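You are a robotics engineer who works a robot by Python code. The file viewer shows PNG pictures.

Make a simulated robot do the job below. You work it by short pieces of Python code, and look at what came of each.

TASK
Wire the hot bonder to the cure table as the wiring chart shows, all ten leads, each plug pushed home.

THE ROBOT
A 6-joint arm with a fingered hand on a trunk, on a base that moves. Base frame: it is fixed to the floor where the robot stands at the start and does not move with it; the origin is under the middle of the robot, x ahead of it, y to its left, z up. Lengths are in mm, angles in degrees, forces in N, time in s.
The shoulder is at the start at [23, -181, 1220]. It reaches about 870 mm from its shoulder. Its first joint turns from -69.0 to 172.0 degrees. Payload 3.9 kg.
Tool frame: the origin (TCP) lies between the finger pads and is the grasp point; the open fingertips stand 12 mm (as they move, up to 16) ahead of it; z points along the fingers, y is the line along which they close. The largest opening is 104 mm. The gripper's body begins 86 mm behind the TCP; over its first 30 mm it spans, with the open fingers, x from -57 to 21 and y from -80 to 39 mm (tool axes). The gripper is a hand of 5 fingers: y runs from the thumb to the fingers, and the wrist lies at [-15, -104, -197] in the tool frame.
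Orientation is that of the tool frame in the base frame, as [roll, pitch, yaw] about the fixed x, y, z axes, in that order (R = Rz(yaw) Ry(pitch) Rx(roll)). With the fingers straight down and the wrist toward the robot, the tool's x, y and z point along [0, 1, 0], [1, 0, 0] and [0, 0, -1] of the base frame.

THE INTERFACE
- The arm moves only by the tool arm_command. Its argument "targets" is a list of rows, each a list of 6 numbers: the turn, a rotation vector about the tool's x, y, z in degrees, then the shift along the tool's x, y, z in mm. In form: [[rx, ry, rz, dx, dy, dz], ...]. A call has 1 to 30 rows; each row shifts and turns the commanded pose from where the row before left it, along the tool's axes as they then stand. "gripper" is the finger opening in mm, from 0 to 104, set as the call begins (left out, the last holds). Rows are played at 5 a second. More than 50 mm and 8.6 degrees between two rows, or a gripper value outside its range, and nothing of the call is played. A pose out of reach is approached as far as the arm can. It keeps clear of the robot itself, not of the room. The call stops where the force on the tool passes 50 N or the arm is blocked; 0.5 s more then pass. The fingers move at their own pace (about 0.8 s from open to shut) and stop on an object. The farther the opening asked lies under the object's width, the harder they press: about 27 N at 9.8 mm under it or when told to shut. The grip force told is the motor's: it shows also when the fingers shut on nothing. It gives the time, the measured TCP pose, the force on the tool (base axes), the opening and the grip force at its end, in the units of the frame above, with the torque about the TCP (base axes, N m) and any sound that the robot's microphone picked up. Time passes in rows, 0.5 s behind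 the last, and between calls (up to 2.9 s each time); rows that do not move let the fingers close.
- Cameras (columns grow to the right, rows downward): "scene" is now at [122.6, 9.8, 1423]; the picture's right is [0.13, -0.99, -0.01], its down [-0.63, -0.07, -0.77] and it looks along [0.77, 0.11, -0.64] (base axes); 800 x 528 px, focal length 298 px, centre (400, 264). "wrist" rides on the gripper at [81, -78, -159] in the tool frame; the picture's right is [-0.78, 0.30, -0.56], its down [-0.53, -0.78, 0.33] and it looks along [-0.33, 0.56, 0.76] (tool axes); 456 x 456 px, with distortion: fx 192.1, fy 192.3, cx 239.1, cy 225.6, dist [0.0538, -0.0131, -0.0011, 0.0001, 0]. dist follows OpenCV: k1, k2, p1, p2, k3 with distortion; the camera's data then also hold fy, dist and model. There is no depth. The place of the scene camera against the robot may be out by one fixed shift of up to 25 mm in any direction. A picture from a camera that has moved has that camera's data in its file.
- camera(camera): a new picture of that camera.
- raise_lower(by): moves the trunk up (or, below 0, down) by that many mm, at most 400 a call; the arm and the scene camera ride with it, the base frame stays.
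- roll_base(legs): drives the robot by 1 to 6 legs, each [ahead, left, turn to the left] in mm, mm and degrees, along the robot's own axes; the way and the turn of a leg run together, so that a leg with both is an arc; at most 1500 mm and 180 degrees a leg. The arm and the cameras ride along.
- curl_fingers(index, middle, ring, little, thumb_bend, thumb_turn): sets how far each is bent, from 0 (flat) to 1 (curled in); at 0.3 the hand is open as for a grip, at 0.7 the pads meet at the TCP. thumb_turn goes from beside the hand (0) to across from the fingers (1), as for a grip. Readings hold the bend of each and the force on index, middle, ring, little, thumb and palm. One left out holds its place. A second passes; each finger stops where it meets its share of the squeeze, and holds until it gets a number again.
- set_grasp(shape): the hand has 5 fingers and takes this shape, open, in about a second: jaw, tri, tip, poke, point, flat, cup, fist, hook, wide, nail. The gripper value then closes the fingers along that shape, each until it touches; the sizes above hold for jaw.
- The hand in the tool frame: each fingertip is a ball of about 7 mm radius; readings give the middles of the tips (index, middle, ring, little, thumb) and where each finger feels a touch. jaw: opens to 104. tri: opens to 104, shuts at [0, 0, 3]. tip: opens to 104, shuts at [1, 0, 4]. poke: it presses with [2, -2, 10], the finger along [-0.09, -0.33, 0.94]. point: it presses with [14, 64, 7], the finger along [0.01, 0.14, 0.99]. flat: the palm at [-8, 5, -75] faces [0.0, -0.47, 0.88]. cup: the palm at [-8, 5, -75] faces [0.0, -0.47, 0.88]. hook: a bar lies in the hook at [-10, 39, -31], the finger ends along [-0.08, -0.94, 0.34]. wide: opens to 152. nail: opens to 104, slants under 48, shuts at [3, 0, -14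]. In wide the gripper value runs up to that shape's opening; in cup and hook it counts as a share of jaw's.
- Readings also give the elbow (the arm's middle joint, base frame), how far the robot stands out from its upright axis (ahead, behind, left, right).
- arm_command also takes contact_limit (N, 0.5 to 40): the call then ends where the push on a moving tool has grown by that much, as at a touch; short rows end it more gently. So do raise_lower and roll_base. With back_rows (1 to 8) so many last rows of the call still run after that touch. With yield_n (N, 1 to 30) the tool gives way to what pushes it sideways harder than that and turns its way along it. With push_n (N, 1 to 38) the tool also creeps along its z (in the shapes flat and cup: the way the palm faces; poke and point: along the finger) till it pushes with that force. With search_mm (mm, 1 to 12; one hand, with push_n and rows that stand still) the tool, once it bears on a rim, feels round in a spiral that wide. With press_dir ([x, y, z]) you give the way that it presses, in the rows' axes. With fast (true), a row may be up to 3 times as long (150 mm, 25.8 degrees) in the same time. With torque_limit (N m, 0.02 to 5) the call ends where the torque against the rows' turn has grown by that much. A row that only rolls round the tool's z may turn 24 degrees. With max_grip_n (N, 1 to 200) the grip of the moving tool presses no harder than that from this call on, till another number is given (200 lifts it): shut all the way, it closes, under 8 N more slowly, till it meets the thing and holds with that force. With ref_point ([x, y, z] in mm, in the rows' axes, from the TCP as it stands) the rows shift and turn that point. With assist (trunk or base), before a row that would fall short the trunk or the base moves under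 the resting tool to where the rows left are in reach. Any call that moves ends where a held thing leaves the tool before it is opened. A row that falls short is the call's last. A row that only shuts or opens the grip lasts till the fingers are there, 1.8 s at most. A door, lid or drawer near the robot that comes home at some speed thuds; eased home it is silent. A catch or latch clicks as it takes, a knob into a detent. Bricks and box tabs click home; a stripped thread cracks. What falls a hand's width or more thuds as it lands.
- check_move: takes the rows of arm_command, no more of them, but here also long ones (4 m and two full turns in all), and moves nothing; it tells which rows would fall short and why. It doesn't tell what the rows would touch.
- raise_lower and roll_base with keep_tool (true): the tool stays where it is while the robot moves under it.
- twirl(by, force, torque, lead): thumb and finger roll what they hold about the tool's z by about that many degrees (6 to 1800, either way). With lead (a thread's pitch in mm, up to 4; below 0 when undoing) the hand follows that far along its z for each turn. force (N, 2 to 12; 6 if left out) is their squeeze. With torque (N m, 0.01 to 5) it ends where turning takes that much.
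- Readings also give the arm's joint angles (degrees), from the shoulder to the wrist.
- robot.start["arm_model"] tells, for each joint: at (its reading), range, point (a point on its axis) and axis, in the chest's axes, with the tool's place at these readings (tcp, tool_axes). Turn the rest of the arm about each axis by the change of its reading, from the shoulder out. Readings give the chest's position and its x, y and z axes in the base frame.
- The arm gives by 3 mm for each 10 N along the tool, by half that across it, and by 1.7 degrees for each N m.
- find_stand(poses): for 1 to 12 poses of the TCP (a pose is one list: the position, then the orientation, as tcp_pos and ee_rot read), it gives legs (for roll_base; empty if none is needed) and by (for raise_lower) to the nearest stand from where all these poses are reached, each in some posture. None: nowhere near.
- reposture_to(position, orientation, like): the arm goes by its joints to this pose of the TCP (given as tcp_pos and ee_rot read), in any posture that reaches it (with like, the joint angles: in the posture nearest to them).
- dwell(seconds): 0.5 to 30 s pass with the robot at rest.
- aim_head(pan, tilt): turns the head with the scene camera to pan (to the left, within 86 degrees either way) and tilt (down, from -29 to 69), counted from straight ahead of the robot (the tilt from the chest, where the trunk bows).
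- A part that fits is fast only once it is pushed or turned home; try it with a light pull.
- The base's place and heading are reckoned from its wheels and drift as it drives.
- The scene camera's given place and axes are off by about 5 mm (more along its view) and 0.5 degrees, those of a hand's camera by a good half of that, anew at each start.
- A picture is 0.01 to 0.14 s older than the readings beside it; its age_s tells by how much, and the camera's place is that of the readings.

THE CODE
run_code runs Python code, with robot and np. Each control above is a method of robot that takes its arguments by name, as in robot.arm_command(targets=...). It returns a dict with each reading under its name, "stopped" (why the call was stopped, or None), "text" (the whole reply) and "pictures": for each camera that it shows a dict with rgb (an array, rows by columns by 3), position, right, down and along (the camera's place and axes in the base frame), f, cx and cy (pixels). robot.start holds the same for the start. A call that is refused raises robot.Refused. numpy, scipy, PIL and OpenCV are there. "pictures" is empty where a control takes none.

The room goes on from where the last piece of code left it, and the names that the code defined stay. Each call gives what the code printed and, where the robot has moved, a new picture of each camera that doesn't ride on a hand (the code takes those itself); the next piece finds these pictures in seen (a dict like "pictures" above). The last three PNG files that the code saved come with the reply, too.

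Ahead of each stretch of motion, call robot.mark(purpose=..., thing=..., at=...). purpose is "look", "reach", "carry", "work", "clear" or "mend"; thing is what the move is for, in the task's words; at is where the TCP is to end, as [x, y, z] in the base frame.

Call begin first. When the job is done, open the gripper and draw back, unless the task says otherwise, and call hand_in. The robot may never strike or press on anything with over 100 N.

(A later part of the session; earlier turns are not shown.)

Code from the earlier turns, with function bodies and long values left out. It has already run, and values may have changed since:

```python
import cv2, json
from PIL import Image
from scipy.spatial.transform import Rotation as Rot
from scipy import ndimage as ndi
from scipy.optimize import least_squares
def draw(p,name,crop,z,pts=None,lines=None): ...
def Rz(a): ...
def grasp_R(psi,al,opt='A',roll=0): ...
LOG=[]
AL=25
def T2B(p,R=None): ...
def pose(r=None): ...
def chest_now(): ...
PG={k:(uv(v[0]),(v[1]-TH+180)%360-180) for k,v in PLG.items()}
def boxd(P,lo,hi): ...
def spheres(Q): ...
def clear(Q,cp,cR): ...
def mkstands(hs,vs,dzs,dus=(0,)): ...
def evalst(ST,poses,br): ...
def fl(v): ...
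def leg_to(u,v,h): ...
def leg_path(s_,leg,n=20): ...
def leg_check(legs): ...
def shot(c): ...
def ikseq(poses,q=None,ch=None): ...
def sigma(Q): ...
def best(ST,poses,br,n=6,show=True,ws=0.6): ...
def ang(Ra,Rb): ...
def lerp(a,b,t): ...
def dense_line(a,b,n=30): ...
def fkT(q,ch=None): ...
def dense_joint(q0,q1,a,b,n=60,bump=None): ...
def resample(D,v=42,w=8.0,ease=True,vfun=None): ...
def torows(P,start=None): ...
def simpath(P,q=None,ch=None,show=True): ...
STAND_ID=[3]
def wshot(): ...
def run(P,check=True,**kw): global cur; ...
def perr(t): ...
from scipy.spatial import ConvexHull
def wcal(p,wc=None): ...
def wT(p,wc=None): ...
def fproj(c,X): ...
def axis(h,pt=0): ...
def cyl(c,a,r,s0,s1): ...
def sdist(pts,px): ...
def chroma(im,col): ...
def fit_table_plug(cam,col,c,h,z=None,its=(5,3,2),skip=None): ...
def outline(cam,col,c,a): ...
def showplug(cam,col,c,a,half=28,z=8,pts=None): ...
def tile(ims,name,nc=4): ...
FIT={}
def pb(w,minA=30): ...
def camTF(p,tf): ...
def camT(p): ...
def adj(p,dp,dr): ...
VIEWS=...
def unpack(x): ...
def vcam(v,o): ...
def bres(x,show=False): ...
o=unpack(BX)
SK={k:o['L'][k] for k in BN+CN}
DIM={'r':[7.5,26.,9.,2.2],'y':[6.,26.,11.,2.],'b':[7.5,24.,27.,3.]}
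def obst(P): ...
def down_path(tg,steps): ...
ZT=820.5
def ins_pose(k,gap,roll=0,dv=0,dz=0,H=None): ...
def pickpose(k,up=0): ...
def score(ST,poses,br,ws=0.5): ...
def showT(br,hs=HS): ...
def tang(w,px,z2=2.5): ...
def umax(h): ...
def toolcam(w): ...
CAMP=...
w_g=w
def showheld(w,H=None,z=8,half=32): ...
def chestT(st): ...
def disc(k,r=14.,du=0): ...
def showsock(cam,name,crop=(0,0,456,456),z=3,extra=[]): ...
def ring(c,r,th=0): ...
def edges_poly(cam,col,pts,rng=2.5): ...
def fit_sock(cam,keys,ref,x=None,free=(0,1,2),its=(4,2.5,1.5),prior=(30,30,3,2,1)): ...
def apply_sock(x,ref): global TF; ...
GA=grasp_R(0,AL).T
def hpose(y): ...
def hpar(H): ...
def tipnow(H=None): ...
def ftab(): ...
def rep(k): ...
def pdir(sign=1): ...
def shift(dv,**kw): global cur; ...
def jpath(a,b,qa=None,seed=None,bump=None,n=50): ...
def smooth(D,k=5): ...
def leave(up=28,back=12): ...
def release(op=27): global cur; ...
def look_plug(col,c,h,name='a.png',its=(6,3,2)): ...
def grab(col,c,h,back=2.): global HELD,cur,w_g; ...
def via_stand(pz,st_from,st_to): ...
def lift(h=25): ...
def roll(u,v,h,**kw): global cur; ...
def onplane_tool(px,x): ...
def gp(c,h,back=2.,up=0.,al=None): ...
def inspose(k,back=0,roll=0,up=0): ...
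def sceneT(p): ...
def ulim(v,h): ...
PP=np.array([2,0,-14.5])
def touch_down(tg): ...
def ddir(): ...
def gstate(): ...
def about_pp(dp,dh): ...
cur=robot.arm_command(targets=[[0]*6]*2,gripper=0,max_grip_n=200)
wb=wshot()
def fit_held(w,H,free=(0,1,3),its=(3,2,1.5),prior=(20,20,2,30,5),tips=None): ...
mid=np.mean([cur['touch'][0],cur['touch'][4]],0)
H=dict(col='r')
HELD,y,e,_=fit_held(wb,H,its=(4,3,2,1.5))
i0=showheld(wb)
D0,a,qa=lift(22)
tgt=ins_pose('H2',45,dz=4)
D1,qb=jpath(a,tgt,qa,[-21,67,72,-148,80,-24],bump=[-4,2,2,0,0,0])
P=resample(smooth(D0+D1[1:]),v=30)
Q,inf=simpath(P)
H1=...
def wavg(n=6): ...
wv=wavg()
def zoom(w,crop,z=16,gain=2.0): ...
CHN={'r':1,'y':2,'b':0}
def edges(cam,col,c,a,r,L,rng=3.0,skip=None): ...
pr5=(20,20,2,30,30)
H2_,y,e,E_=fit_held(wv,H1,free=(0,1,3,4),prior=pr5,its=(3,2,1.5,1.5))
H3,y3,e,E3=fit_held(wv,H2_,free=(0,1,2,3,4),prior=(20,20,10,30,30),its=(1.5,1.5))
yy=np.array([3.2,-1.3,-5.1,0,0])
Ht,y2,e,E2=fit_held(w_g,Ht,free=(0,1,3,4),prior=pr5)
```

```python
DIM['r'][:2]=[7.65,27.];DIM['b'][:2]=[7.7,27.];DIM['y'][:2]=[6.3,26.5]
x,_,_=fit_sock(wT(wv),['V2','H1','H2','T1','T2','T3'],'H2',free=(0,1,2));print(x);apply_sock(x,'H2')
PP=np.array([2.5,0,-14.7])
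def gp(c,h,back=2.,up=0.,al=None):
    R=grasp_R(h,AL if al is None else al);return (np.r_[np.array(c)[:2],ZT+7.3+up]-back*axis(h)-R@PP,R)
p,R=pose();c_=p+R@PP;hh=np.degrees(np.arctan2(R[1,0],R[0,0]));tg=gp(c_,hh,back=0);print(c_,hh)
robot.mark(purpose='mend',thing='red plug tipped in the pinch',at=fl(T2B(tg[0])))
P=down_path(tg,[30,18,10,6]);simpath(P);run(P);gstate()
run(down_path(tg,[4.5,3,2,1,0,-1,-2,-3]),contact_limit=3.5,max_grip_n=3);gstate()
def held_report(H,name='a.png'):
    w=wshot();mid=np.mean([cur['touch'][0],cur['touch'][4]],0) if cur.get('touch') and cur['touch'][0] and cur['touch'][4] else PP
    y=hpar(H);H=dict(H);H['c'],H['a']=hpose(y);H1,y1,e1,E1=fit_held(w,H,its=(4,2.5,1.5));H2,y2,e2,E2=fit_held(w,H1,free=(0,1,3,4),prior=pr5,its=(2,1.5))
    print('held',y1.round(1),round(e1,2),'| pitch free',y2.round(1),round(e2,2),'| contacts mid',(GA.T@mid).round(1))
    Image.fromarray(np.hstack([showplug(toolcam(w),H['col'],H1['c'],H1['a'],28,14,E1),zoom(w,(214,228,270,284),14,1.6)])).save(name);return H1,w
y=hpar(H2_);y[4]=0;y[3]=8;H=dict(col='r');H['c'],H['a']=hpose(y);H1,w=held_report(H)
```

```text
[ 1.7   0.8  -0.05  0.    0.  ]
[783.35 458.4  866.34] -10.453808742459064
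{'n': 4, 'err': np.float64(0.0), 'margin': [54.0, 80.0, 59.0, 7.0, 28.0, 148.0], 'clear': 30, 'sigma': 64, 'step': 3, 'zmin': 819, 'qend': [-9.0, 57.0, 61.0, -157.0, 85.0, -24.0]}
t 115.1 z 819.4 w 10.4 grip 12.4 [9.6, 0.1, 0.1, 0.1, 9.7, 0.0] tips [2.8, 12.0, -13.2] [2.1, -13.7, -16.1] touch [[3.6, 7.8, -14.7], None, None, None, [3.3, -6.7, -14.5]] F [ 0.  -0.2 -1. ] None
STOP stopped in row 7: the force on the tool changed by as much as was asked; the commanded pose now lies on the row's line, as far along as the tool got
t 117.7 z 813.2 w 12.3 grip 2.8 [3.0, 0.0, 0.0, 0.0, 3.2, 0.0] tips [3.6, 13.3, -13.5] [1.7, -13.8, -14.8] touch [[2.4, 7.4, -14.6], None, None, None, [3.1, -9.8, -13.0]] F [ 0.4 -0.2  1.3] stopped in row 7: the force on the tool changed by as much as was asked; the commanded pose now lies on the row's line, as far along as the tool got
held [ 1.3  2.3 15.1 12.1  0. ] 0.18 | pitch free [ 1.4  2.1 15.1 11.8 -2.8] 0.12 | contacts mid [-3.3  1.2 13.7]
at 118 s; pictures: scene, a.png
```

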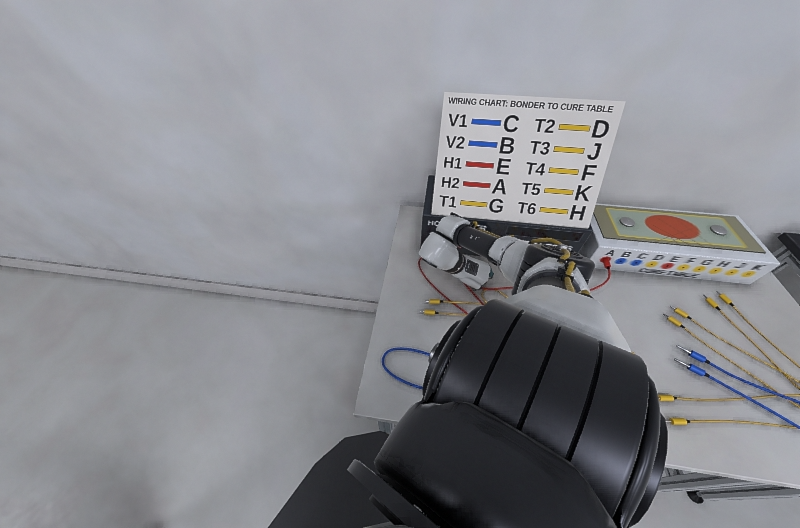

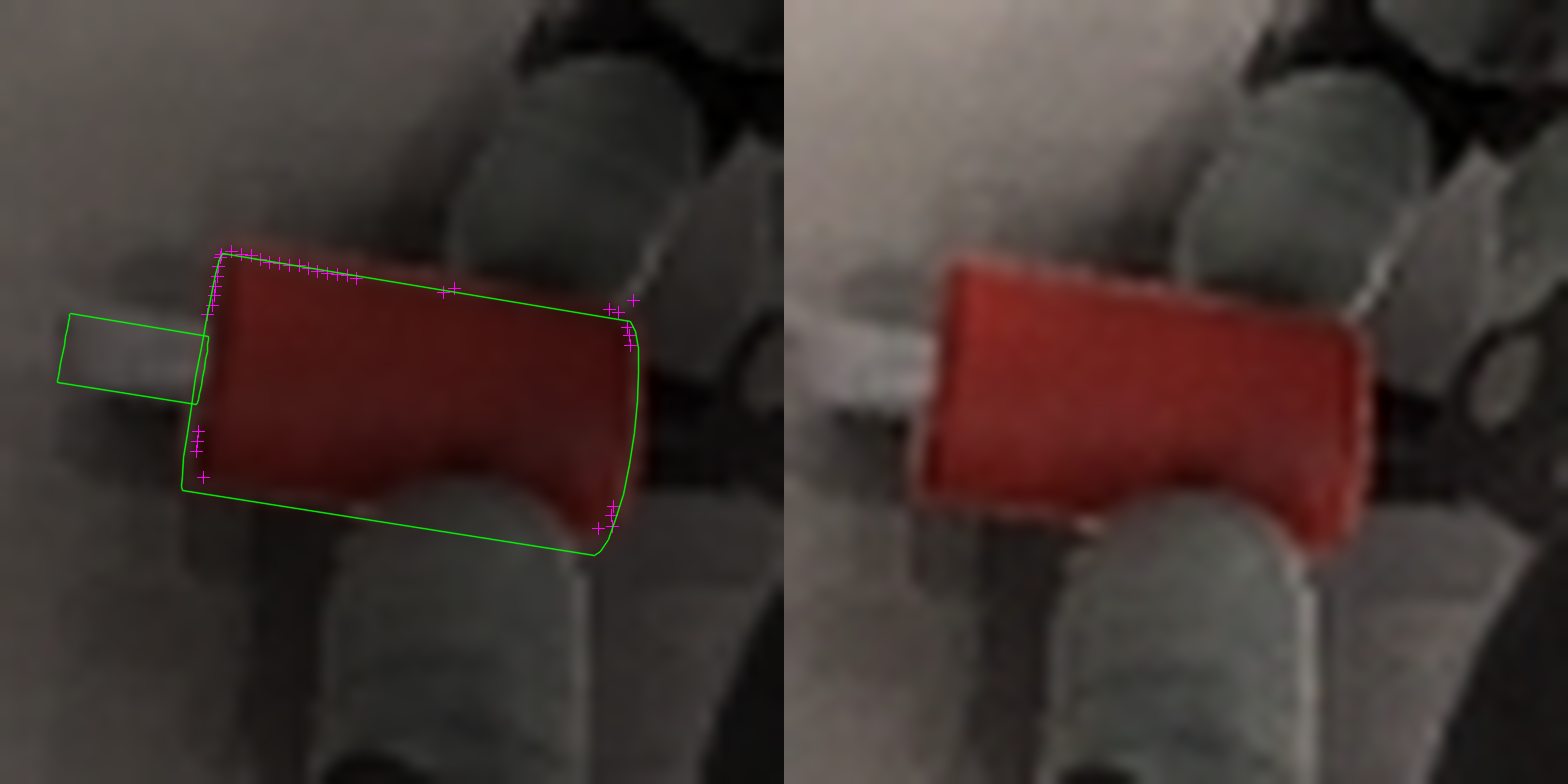

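```python
cur=robot.arm_command(targets=[[0]*6]*4,gripper=0,max_grip_n=200,push_n=2.5,press_dir=ddir());gstate()
p,R=pose();y=hpar(H1);y[2]=ZT+7.6-p[2];H1['c'],H1['a']=hpose(y);HELD,w_g=held_report(H1,'b.png')
robot.mark(purpose='carry',thing='red lead plug to bonder socket H2',at=fl(T2B(ins_pose('H2',-9)[0])))
D0,a,qa=lift(16);tgt=ins_pose('H2',35,dz=0);P=resample(smooth(D0+dense_line(a,tgt)[1:],3),v=14);Q,inf=simpath(P)
run(P);gstate();print(perr(tgt));H1,w=held_report(HELD)
```

```text
t 123.1 z 812.8 w 10.4 grip 27.1 [19.6, 0.1, 0.1, 0.0, 22.9, 0.1] tips [6.5, 10.9, -14.2] [1.9, -12.3, -15.7] touch [[3.8, 8.2, -14.9], None, None, None, [2.4, -9.1, -14.1]] F [0.1 0.  1.9] None
held [ 0.9  0.4 15.3 11.   0. ] 0.25 | pitch free [ 1.   0.5 15.3 10.1 -2.3] 0.14 | contacts mid [-3.3  0.5 14.5]
{'n': 5, 'err': np.float64(0.0), 'margin': [56.0, 80.0, 59.0, 7.0, 28.0, 148.0], 'clear': 30, 'sigma': 63, 'step': 2, 'zmin': 819, 'qend': [-10.0, 61.0, 63.0, -152.0, 87.0, -24.0]}
t 125.5 z 849.6 w 9.2 grip 11.4 [11.6, 0.0, 0.1, 0.0, 11.5, 0.0] tips [3.8, 11.6, -12.7] [0.9, -12.0, -16.5] touch [[3.4, 7.4, -14.0], None, None, None, [1.9, -7.3, -14.9]] F [-0.4 -0.5  0.1] None
(array([ 1. , -0.7,  0.1]), array([ 0.6,  0.2, -0.4]))
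held [ 1.2  0.9 15.3 10.4 -0. ] 0.15 | pitch free [ 0.7  0.8 15.3 16.6 12.8] 0.05 | contacts mid [-3.7 -0.1 14.2]
at 126 s; pictures: scene, b.png, a.png
```

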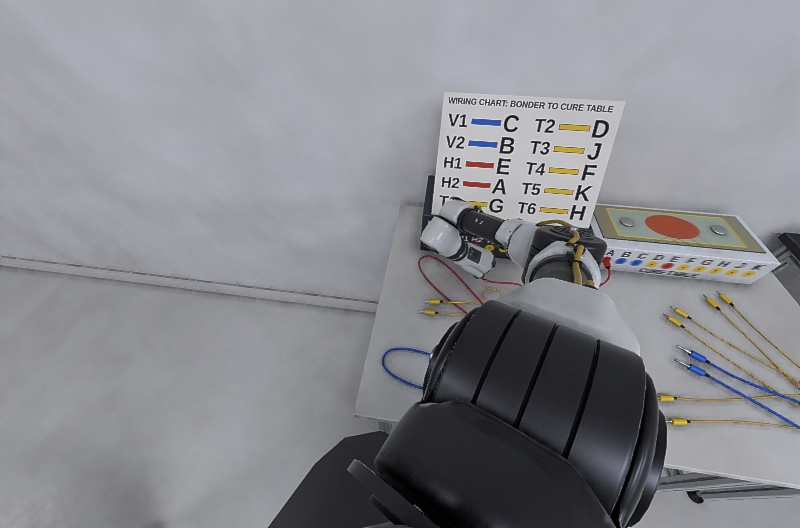

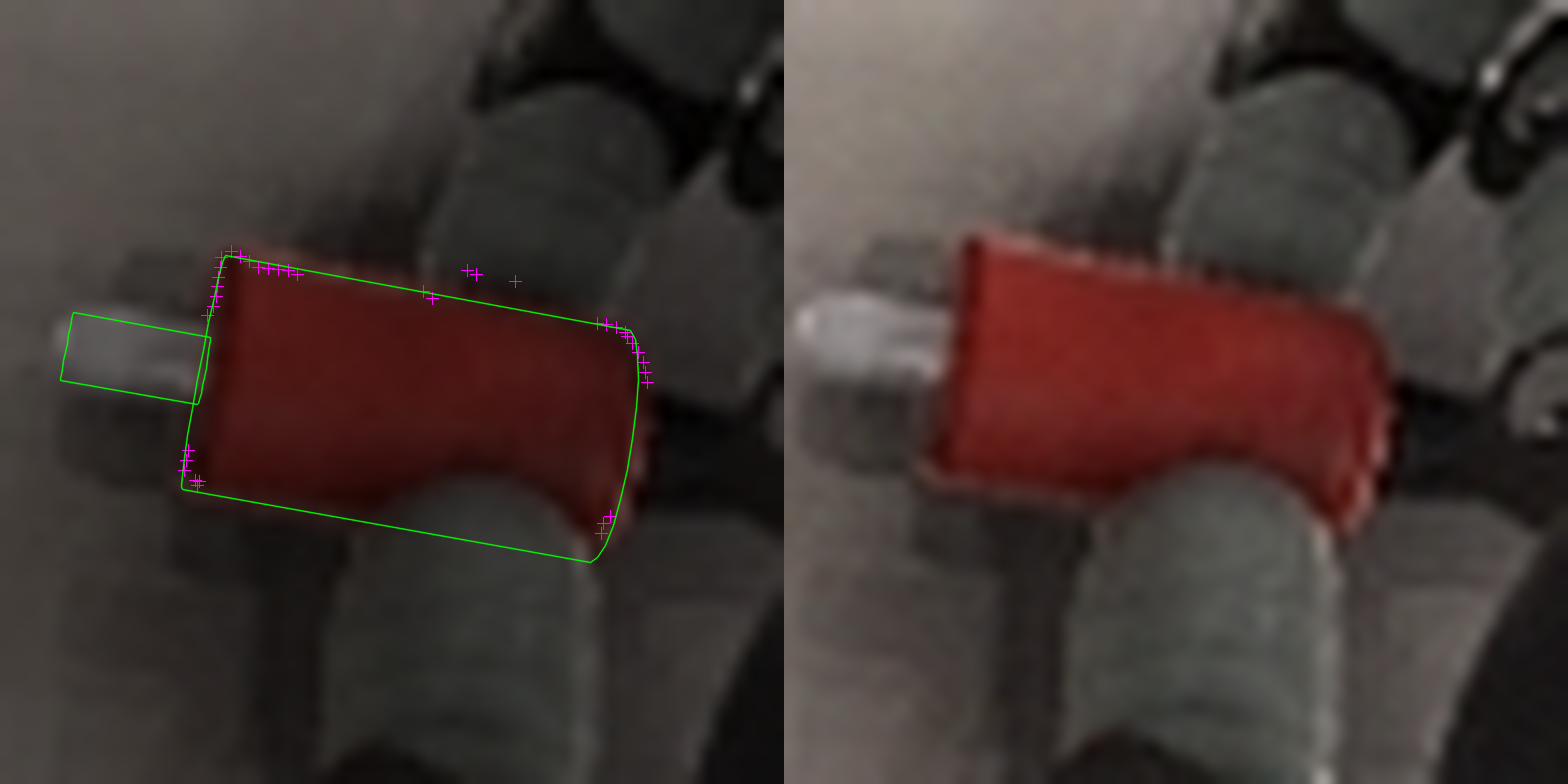

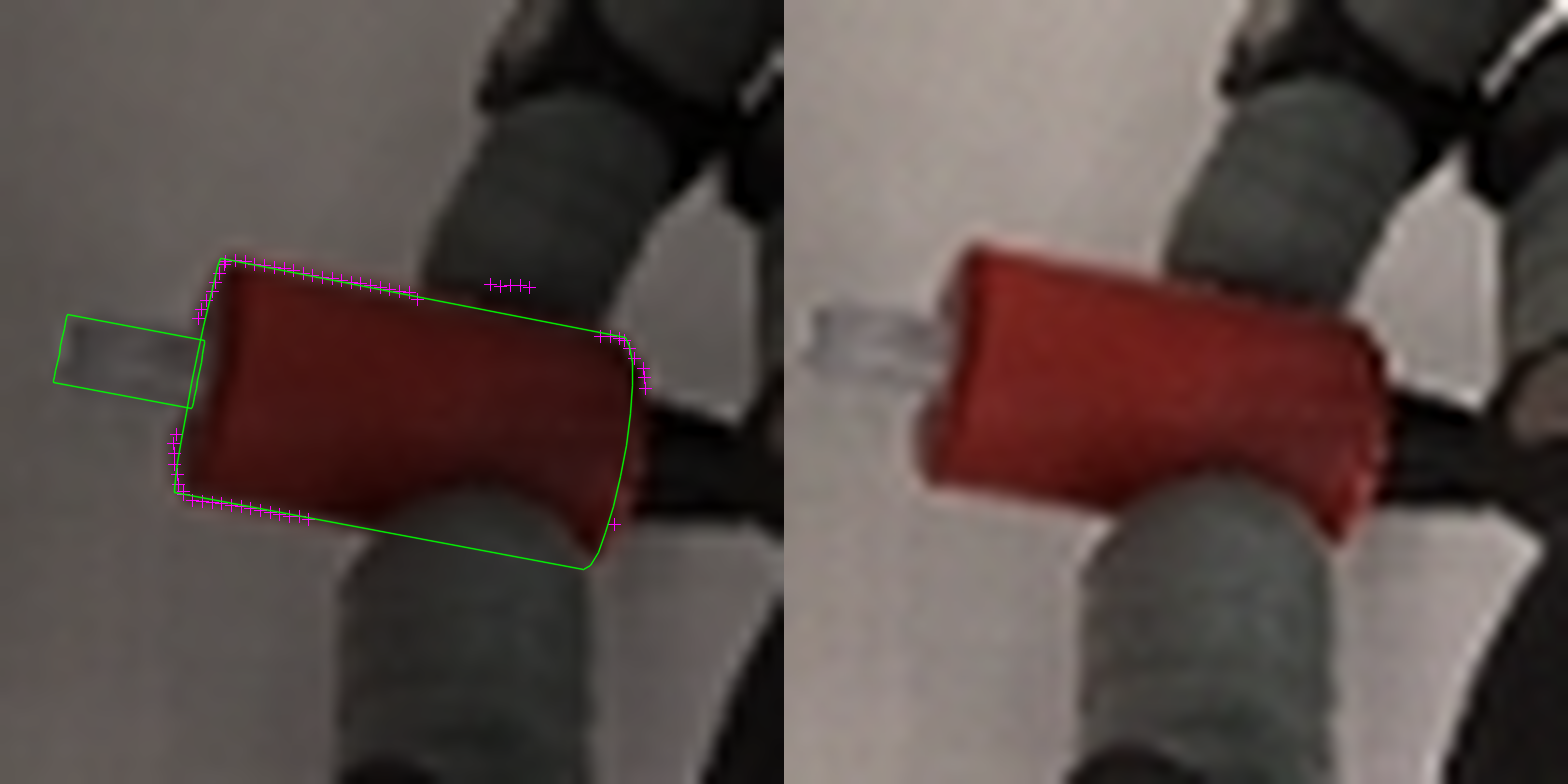

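```python
H=dict(col='r');H['c'],H['a']=hpose([0.9,0.85,15.0,15.2,10.]);HELD=H
def ins_pose(k,gap,roll=0,dv=0,dz=0,H=None,ky=1.,kp=1.):
    H=H or HELD;r,L,pl,_=DIM[H['col']];y=hpar(H)
    R=Rot.from_euler('x',roll,degrees=True).as_matrix()@Rot.from_euler('y',kp*y[4],degrees=True).as_matrix()@Rz(-ky*y[3])@grasp_R(0,AL)
    tip=H['c']+H['a']*(L/2+pl);return (SK[k]+[-gap,dv,dz]-R@tip,R)
# check the chart's plane with the wrist pictures: project the model's bottom edge
cam=wT(wv);cb=np.array([[864,v_,969.] for v_ in np.linspace(300,600,12)]);tb=np.array([[857,v_,968.] for v_ in np.linspace(300,600,12)])
draw(cam,'a.png',(0,0,456,456),2.2,None,[fproj(cam,cb),fproj(cam,tb)])
for ro in (0,10,18):
  for ky,kp in ((1,1),(1,.5),(.7,.4),(.7,0)):
    t=ins_pose('H2',-9,ro,ky=ky,kp=kp);Q,E=ikseq([t]);cp_=t[0]+t[1]@CAMP
    print(ro,ky,kp,Q.round(),E.round(1),sigma(Q).round(),clear(Q,*chest_now()).round(),'cam',cp_.round(),'axis',t[1]@H['a'])
```

```text
0 1 1 [[  17.   56.   33. -165.   87.  -46.]] [0.] [37.] [-33.] cam [ 897.  532. 1022.] axis [ 1. -0.  0.]
0 1 0.5 [[  12.   56.   40. -163.   86.  -39.]] [0.] [46.] [-19.] cam [ 883.  532. 1024.] axis [ 1.   -0.    0.09]
0 0.7 0.4 [[   6.   58.   45. -160.   84.  -39.]] [0.] [53.] [-10.] cam [ 874.  532. 1024.] axis [0.99 0.08 0.1 ]
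0 0.7 0 [[   3.   58.   49. -160.   82.  -34.]] [0.] [57.] [0.] cam [ 863.  532. 1024.] axis [0.98 0.08 0.17]
10 1 1 [[   9.   61.   37. -147.   82.  -46.]] [0.] [43.] [-27.] cam [ 897.  503. 1032.] axis [ 1. -0.  0.]
10 1 0.5 [[   3.   61.   43. -146.   80.  -39.]] [0.] [49.] [-13.] cam [ 883.  503. 1034.] axis [ 1.   -0.02  0.09]
10 0.7 0.4 [[  -3.   63.   47. -143.   76.  -38.]] [0.] [53.] [-5.] cam [ 874.  503. 1035.] axis [0.99 0.06 0.12]
10 0.7 0 [[  -5.   63.   51. -144.   74.  -32.]] [0.] [56.] [6.] cam [ 863.  503. 1035.] axis [0.98 0.05 0.18]
18 1 1 [[   2.   64.   38. -133.   76.  -48.]] [0.] [43.] [-24.] cam [ 897.  480. 1037.] axis [ 1. -0.  0.]
18 1 0.5 [[  -3.   65.   44. -132.   73.  -40.]] [0.] [48.] [-11.] cam [ 883.  479. 1039.] axis [ 1.   -0.03  0.08]
18 0.7 0.4 [[ -10.   66.   48. -129.   68.  -39.]] [0.] [51.] [-2.] cam [ 874.  479. 1039.] axis [0.99 0.04 0.12]
18 0.7 0 [[ -12.   66.   51. -131.   66.  -33.]] [0.] [54.] [8.] cam [ 863.  479. 1039.] axis [0.98 0.02 0.19]
at 126 s; pictures: a.png
```

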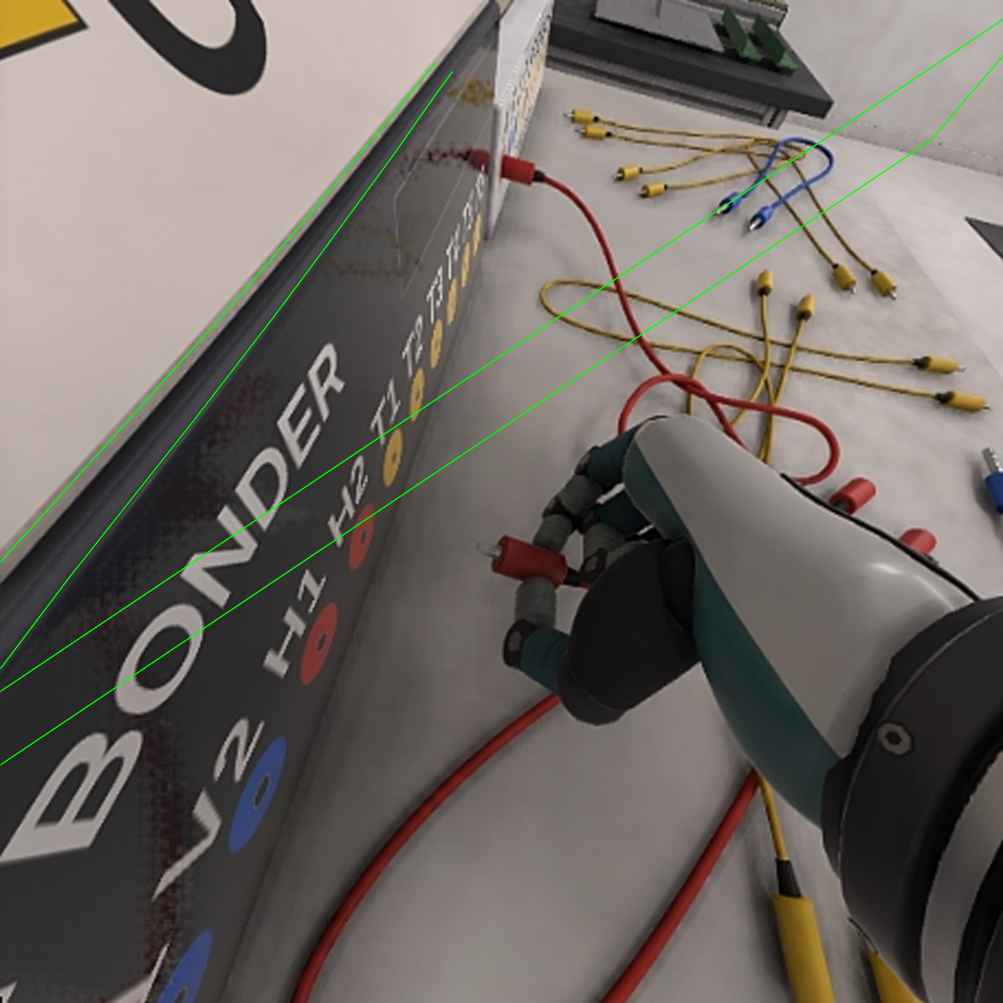

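```python
x,n_,e=fit_sock(wT(w),['V2','H1','H2','T1','T2','T3'],'H2',free=(0,1,2));print(x,n_,e);apply_sock(x,'H2')
kw=dict(roll=10,ky=.7,kp=0)
robot.mark(purpose='work',thing='red plug into socket H2',at=fl(T2B(ins_pose('H2',-9,**kw)[0])))
P=resample(dense_line(pose(),ins_pose('H2',5,**kw)),v=12,w=4);simpath(P);run(P);rep('H2')
w=wshot();H1,y,e,E_=fit_held(w,HELD,free=(0,1,3,4),prior=pr5);print(y,e,hpar(HELD))
cam=wT(w);draw(cam,'a.png',(180,210,280,300),10,fproj(cam,SK['H2'][None]),outline(toolcam(w),'r',HELD['c'],HELD['a']));
```

```text
[-0.31  1.52  0.09  0.    0.  ] {'V2': 121, 'H1': 87, 'H2': 67, 'T1': 56, 'T2': 47, 'T3': 44} 0.16257047502631394
{'n': 4, 'err': np.float64(0.0), 'margin': [56.0, 83.0, 53.0, 15.0, 31.0, 144.0], 'clear': 18, 'sigma': 58, 'step': 5, 'zmin': 846, 'qend': [-10.0, 64.0, 55.0, -142.0, 75.0, -28.0]}
tip-socket [-5.2  0.   0.2] F [-0.3  0.1 -0.5] w 9.2 touch [[2.9, 7.8, -14.1], [2.2, -6.4, -15.3]] []
[ 0.66  0.65 15.   14.22  9.23] 0.0531488708056429 [ 0.9   0.85 15.   15.2  10.  ]
at 129 s; pictures: scene, a.png
```

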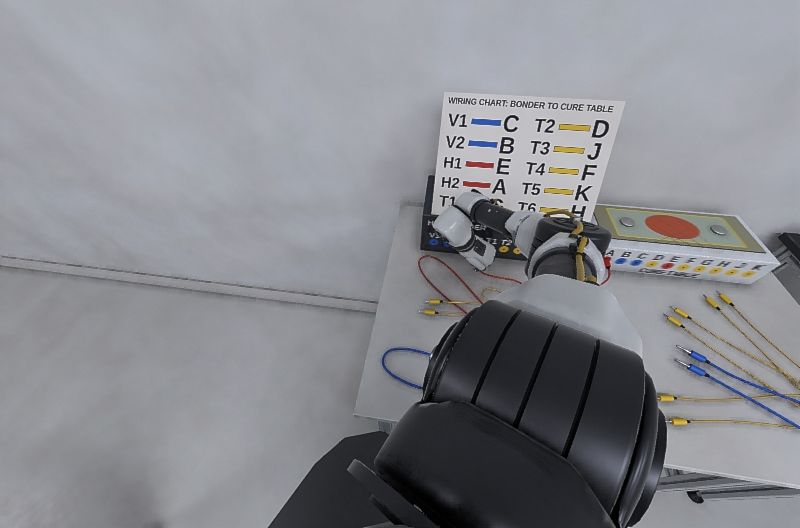

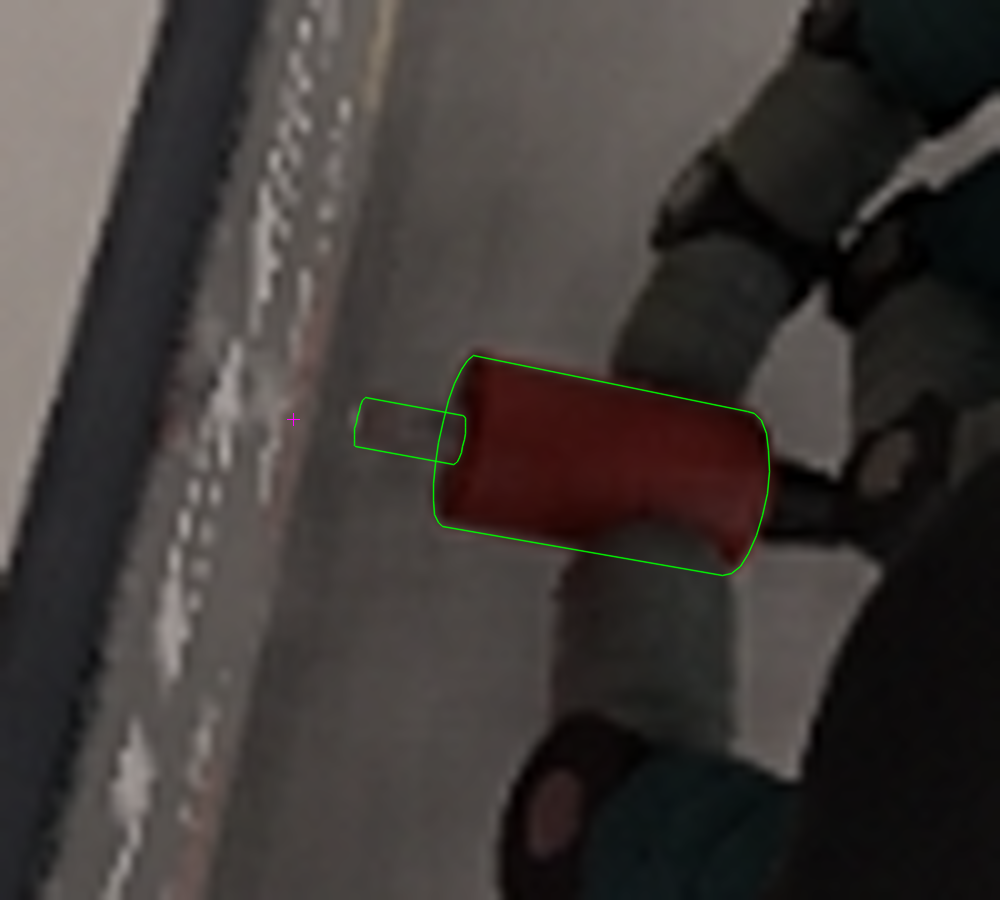

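```python
G=[(3,0),(1.5,0),(0,0),(-1.2,0),(-2.4,.4),(-3.6,1.2),(-4.8,2),(-6,2.8),(-7.2,3.5),(-8.4,4),(-9.6,4.2),(-10.8,4.2),(-12,4.2),(-13.2,4.2)]
run([ins_pose('H2',g,dv=z_*0.25,dz=z_,**kw) for g,z_ in G],contact_limit=10);rep('H2');gstate()
w=wshot();cam=wT(w);draw(cam,'a.png',(180,210,280,300),10,fproj(cam,SK['H2'][None]),outline(toolcam(w),'r',HELD['c'],HELD['a']));
```

```text
STOP stopped in row 13: the force on the tool changed by as much as was asked; the commanded pose now lies on the row's line, as far along as the tool got
tip-socket [4.1 0.8 1.5] F [-3.1 -2.1 -1.1] w 9.7 touch [[2.9, 8.2, -15.0], [0.9, -7.2, -15.9]] ["stopped in row 13: the force on the tool changed by as much as was asked; the commanded pose now lies on the row's line, as far along as the tool got"]
t 135.8 z 847.4 w 9.7 grip 26.6 [25.1, 0.0, 0.0, 0.0, 24.5, 0.0] tips [3.6, 11.2, -13.8] [-0.3, -11.0, -15.9] touch [[2.9, 8.2, -15.0], None, None, None, [0.9, -7.2, -15.9]] F [-3.1 -2.1 -1.1] stopped in row 13: the force on the tool changed by as much as was asked; the commanded pose now lies on the row's line, as far along as the tool got
at 136 s; pictures: scene, a.png
```

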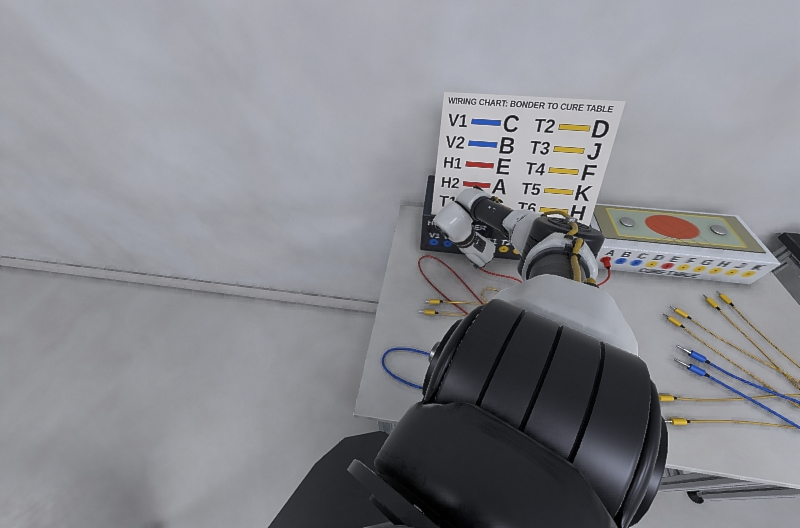

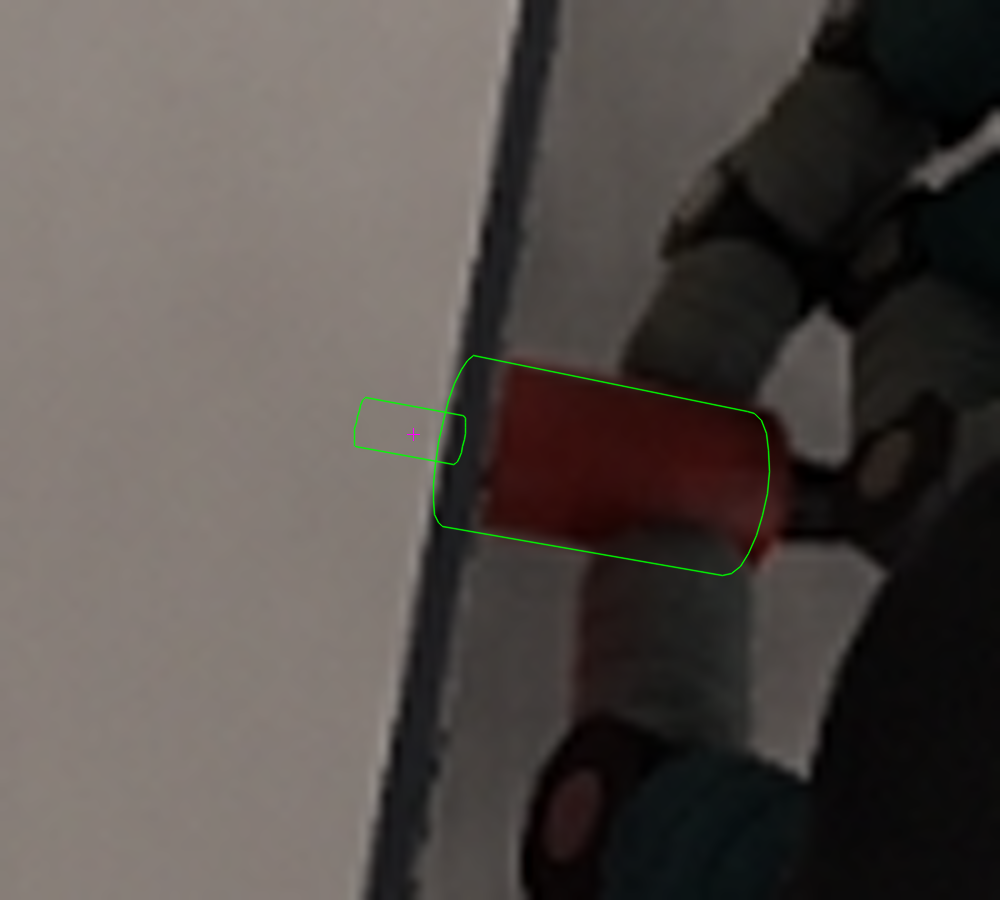

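```python
cur=robot.arm_command(targets=[[0]*6]*2,push_n=18,search_mm=3,press_dir=pdir());LOG.append(cur['text']);rep('H2');gstate();print([l for l in cur['text'].split('\n') if 'went' in l])
w=wshot();cam=wT(w);draw(cam,'a.png',(180,210,280,300),10,fproj(cam,SK['H2'][None]),outline(toolcam(w),'r',HELD['c'],HELD['a']));print(cam['position'])
```

```text
tip-socket [ 5.7 -1.9  5.4] F [-6.4  0.  -0.8] w 8.1 touch [[3.4, 7.6, -13.8], [1.1, -6.8, -14.0]] []
t 152.6 z 848.2 w 8.1 grip 26.9 [24.9, 0.0, 0.0, 0.0, 26.4, 0.0] tips [3.7, 11.1, -13.4] [-0.8, -11.3, -17.0] touch [[3.4, 7.6, -13.8], None, None, None, [1.1, -6.8, -14.0]] F [-6.4  0.  -0.8] None
['the tool went since the first touch: [2.9, -1.2, 1.1]']
[ 837.98  503.41 1034.31]
at 153 s; pictures: scene, a.png
```

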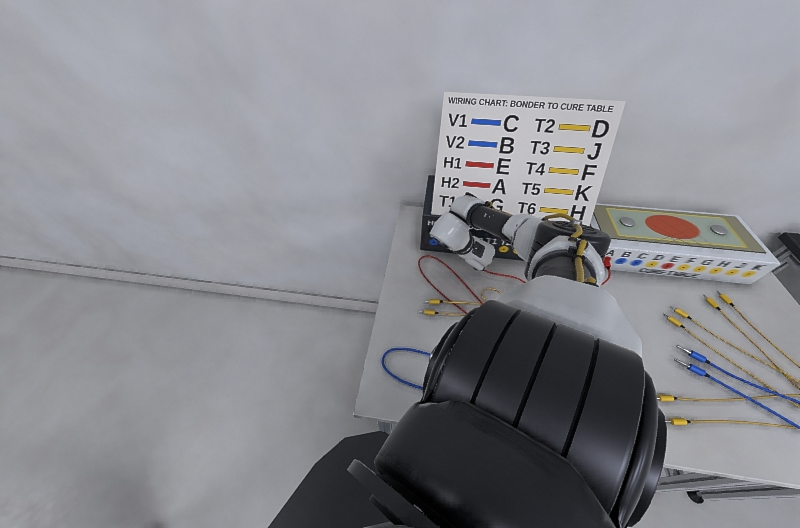

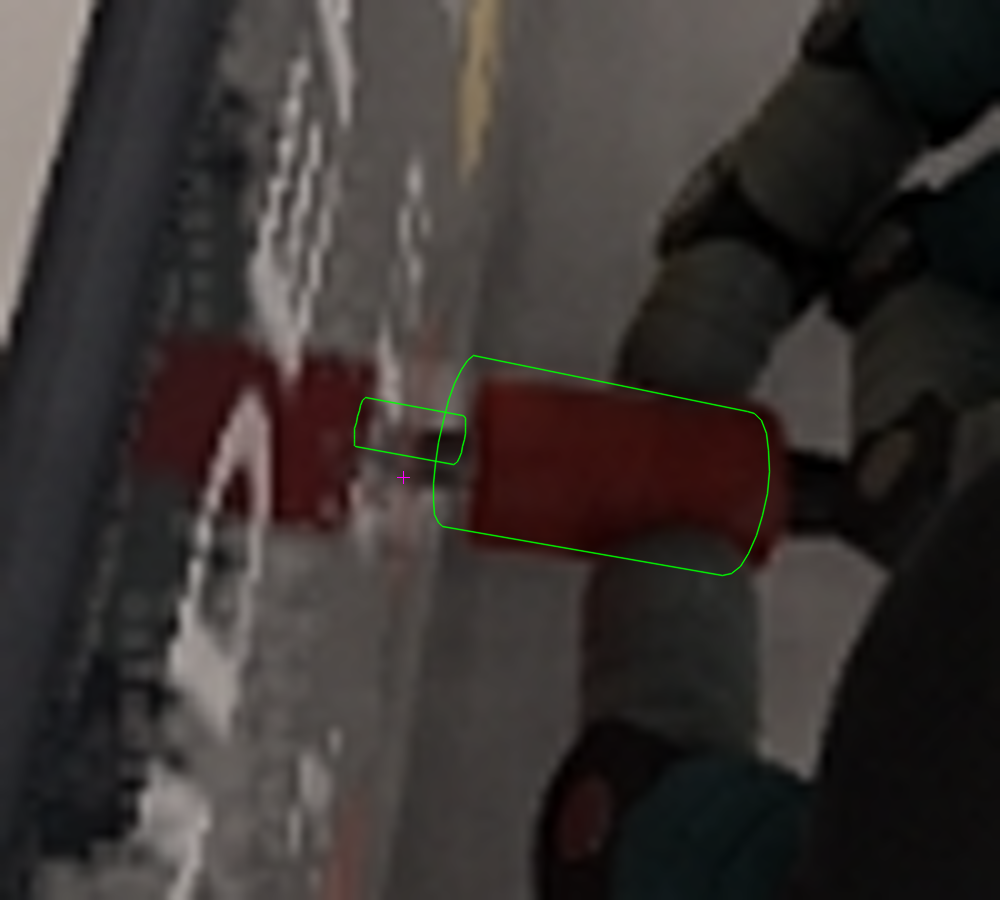

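```python
print(cur['text'])
H=dict(col='r');H['c'],H['a']=hpose([-1.5,1.5,15.0,16,0.]);H1,y,e,E_=fit_held(w,H,free=(0,1,3,4),prior=pr5,its=(3,2,1.5));p,R=pose()
print(y,e,'axis',R@H1['a'],'centre-socket',p+R@H1['c']-SK['H2'],'tip',tipnow(H1)-SK['H2'])
print('pinch-socket',p+R@np.mean([cur['touch'][0],cur['touch'][4]],0)-SK['H2'])
tile([showplug(toolcam(w),'r',H1['c'],H1['a'],28,14,E_),zoom(w,(214,228,270,284),14,2.2)],'a.png',2)
```

```text
t: 152.6
tcp_pos: [711.5, 635.8, 848.2]
ee_rot: [-168.1, -30.6, -3.3]
wrist_force: [-1.5, -1.8, -3.9]
mean force: [-6.22, -1.52, -0.83]
moment: [0.03, 0.06, 0.0]
width: 8.1
gripper_force: 26.9
shape: nail
bend: [0.74, 1.0, 1.0, 1.0, 0.5, 1.0]
finger forces: [24.9, 0.0, 0.0, 0.0, 26.4, 0.0]
fingertips: [[3.7, 11.1, -13.4], [-7.4, -2.1, -58.2], [-25.0, -4.5, -66.0], [-37.1, -4.2, -71.2], [-0.8, -11.3, -17.0]]
touch: [[3.4, 7.6, -13.8], -, -, -, [1.1, -6.8, -14.0]]
joint angles: [-11.7, 64.1, 0.0, 59.3, -147.7, 73.8, -18.5]
elbow: [423.1, 504.0, 1197.6]
joints allow a turn about the tool's z of: [180.0, -20.0]
the tool went since the first touch: [2.9, -1.2, 1.1]
trunk travel left (down, up): [-443.0, 14.0]
robot x, y, heading: [-44.4, 598.8, 77.1]
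stands out: [293.0, 300.0, 284.0, 742.0]
chest position: [-46.4, 572.2, 1340.9]
chest axes: [[0.2275, 0.9738, -0.0003], [-0.9738, 0.2275, 0.005], [0.005, -0.0009, 1.0]]
head pan, tilt: [-54.9, 50.1]
stops so far: 2
[-1.28  0.93 15.   14.67 -3.76] 0.17968192180467213 axis [1.   0.05 0.08] centre-socket [-17.76  -1.96  -1.89] tip [ 4.64 -0.77 -0.04]
pinch-socket [-20.29  -2.49  -3.82]
at 153 s; pictures: a.png
```

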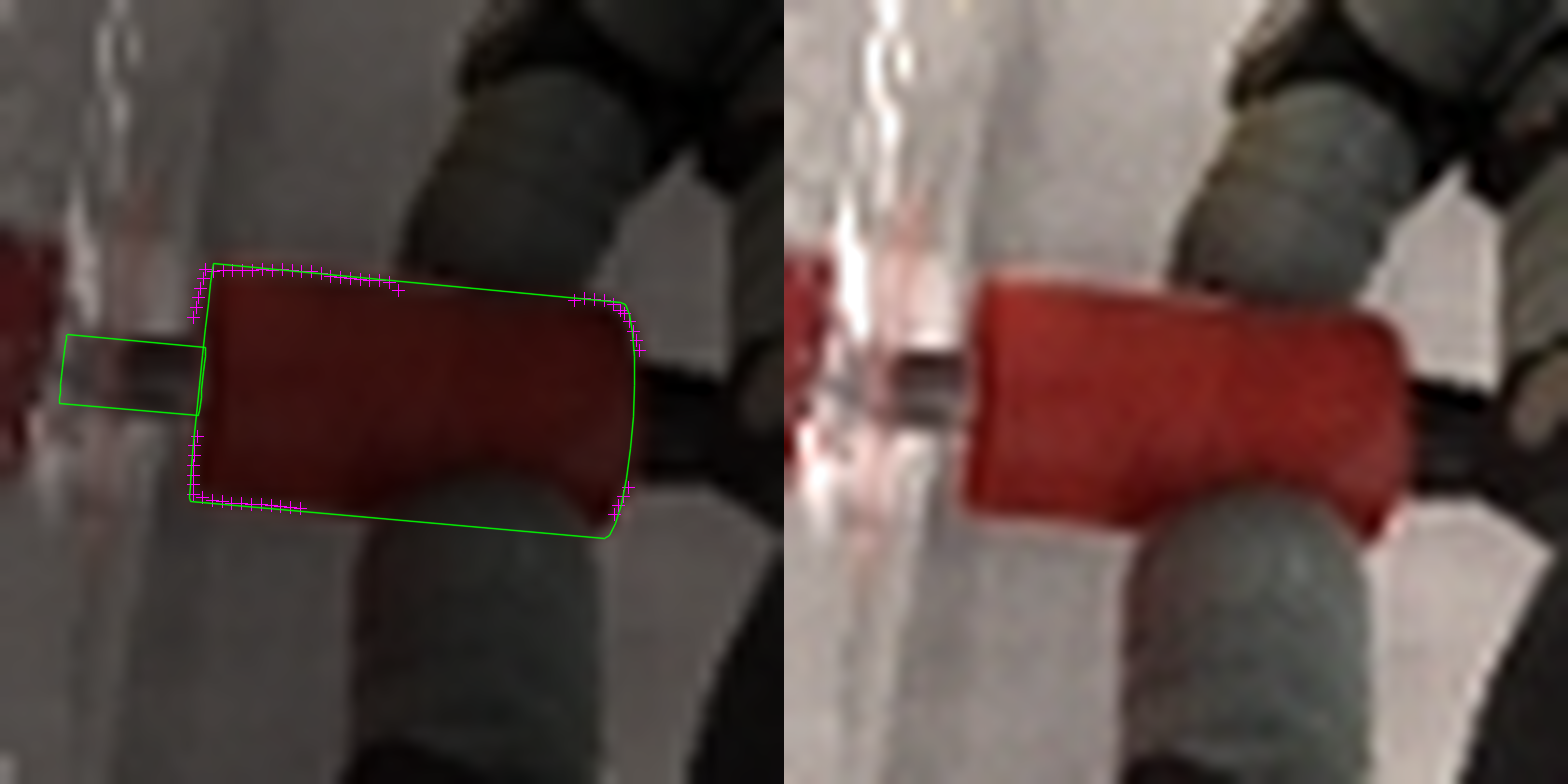

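```python
shift([[1,0.4,0.6]]*3+[[1,0,0]]*10,contact_limit=16);rep('H2');gstate();print(tipnow(H1)-SK['H2'])
w=wshot();Image.fromarray(zoom(w,(190,215,280,290),12,2.0)).save('a.png')
```

```text
tip-socket [ 5.8 -0.7  5.2] F [-6.9 -0.8 -1.4] w 8.6 touch [[2.9, 8.1, -14.1], [-0.4, -5.9, -14.6]] ["stopped in row 11: the force on the tool changed by as much as was asked; the commanded pose now lies on the row's line, as far along as the tool got"]
t 155.2 z 848.0 w 8.6 grip 27.1 [25.8, 0.0, 0.0, 0.0, 26.8, 0.0] tips [3.7, 11.1, -13.4] [-2.1, -11.6, -15.6] touch [[2.9, 8.1, -14.1], None, None, None, [-0.4, -5.9, -14.6]] F [-6.9 -0.8 -1.4] stopped in row 11: the force on the tool changed by as much as was asked; the commanded pose now lies on the row's line, as far along as the tool got
[ 4.71  0.44 -0.3 ]
at 155 s; pictures: scene, a.png
```

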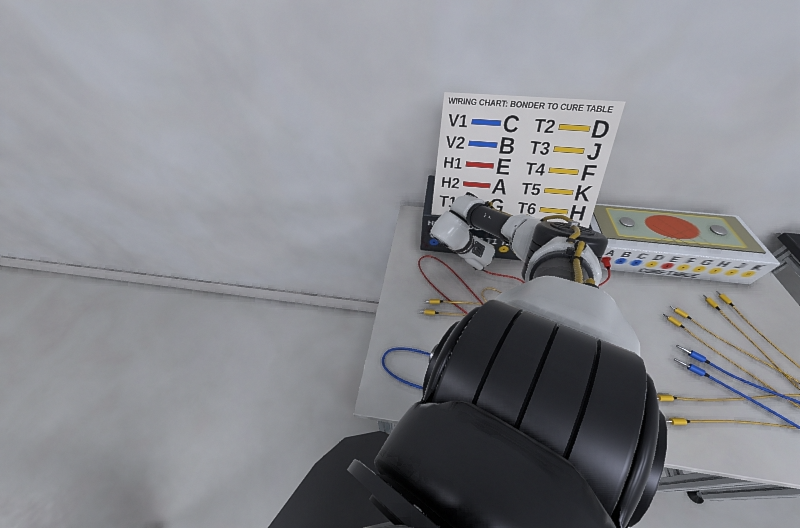

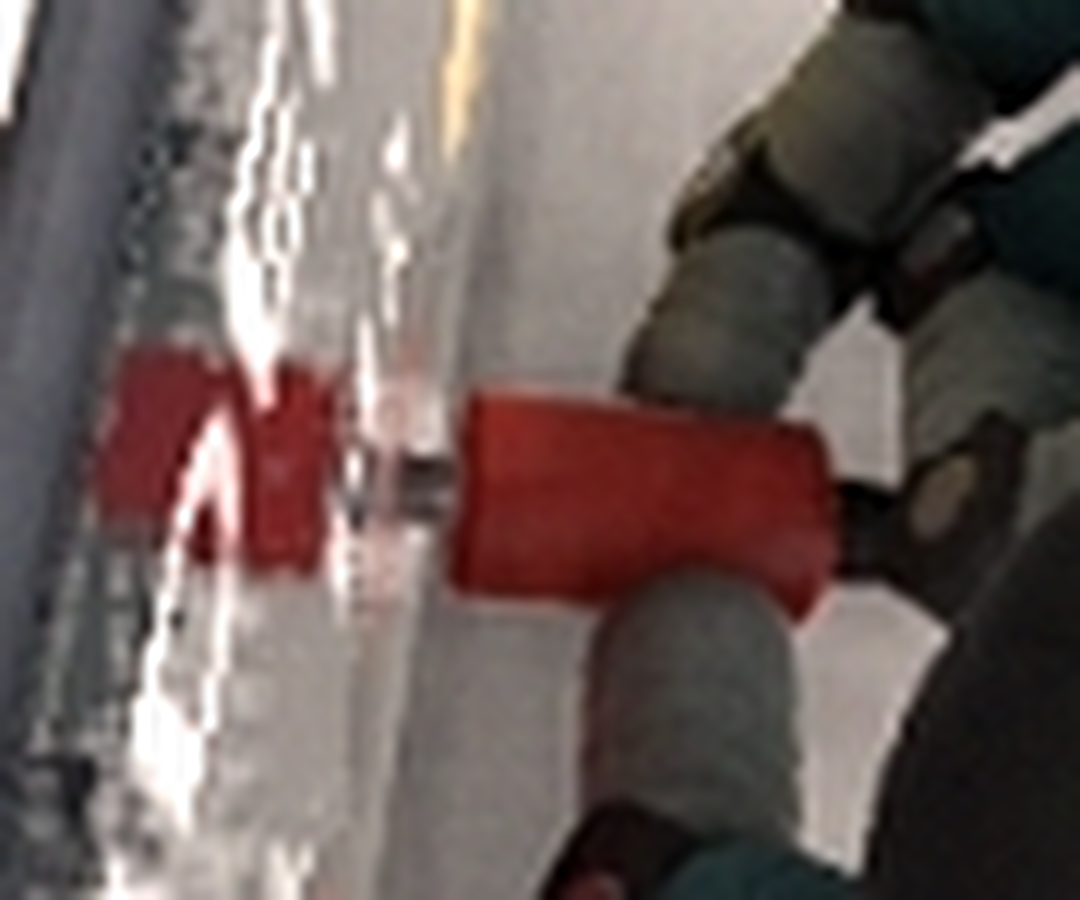

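```python
cam=wT(w);ex=np.array([1.,0,0])
H2_,y,e,E_=fit_held(w,H1,free=(0,1,3,4),prior=pr5,its=(3,2,1.5));p,R=pose();print(y,e,'axis',R@H2_['a'],'centre-socket',p+R@H2_['c']-SK['H2'],'tip',tipnow(H2_)-SK['H2'])
print('pinch-socket',p+R@np.mean([cur['touch'][0],cur['touch'][4]],0)-SK['H2'],cur['moment'],cur['ee_rot'])
ww=dict(cam);ww['rgb']=np.clip(cam['rgb']*2.0,0,255).astype(np.uint8)
L=outline(cam,'r',SK['H2']-ex*(13.5+4.7),ex)+[fproj(cam,np.r_[disc(k),disc(k)[:1]]) for k in('H1','H2','T1')]
draw(ww,'a.png',(190,195,280,310),10,None,L);
```

```text
[-1.8   0.47 15.   19.31  6.17] 0.155786986884209 axis [0.96 0.1  0.26] centre-socket [-18.29  -0.96  -2.22] tip [3.33 1.29 3.62]
pinch-socket [-21.43  -1.58  -4.25] [0.01, -0.06, 0.0] [-168.1, -30.4, -3.6]
at 155 s; pictures: a.png
```

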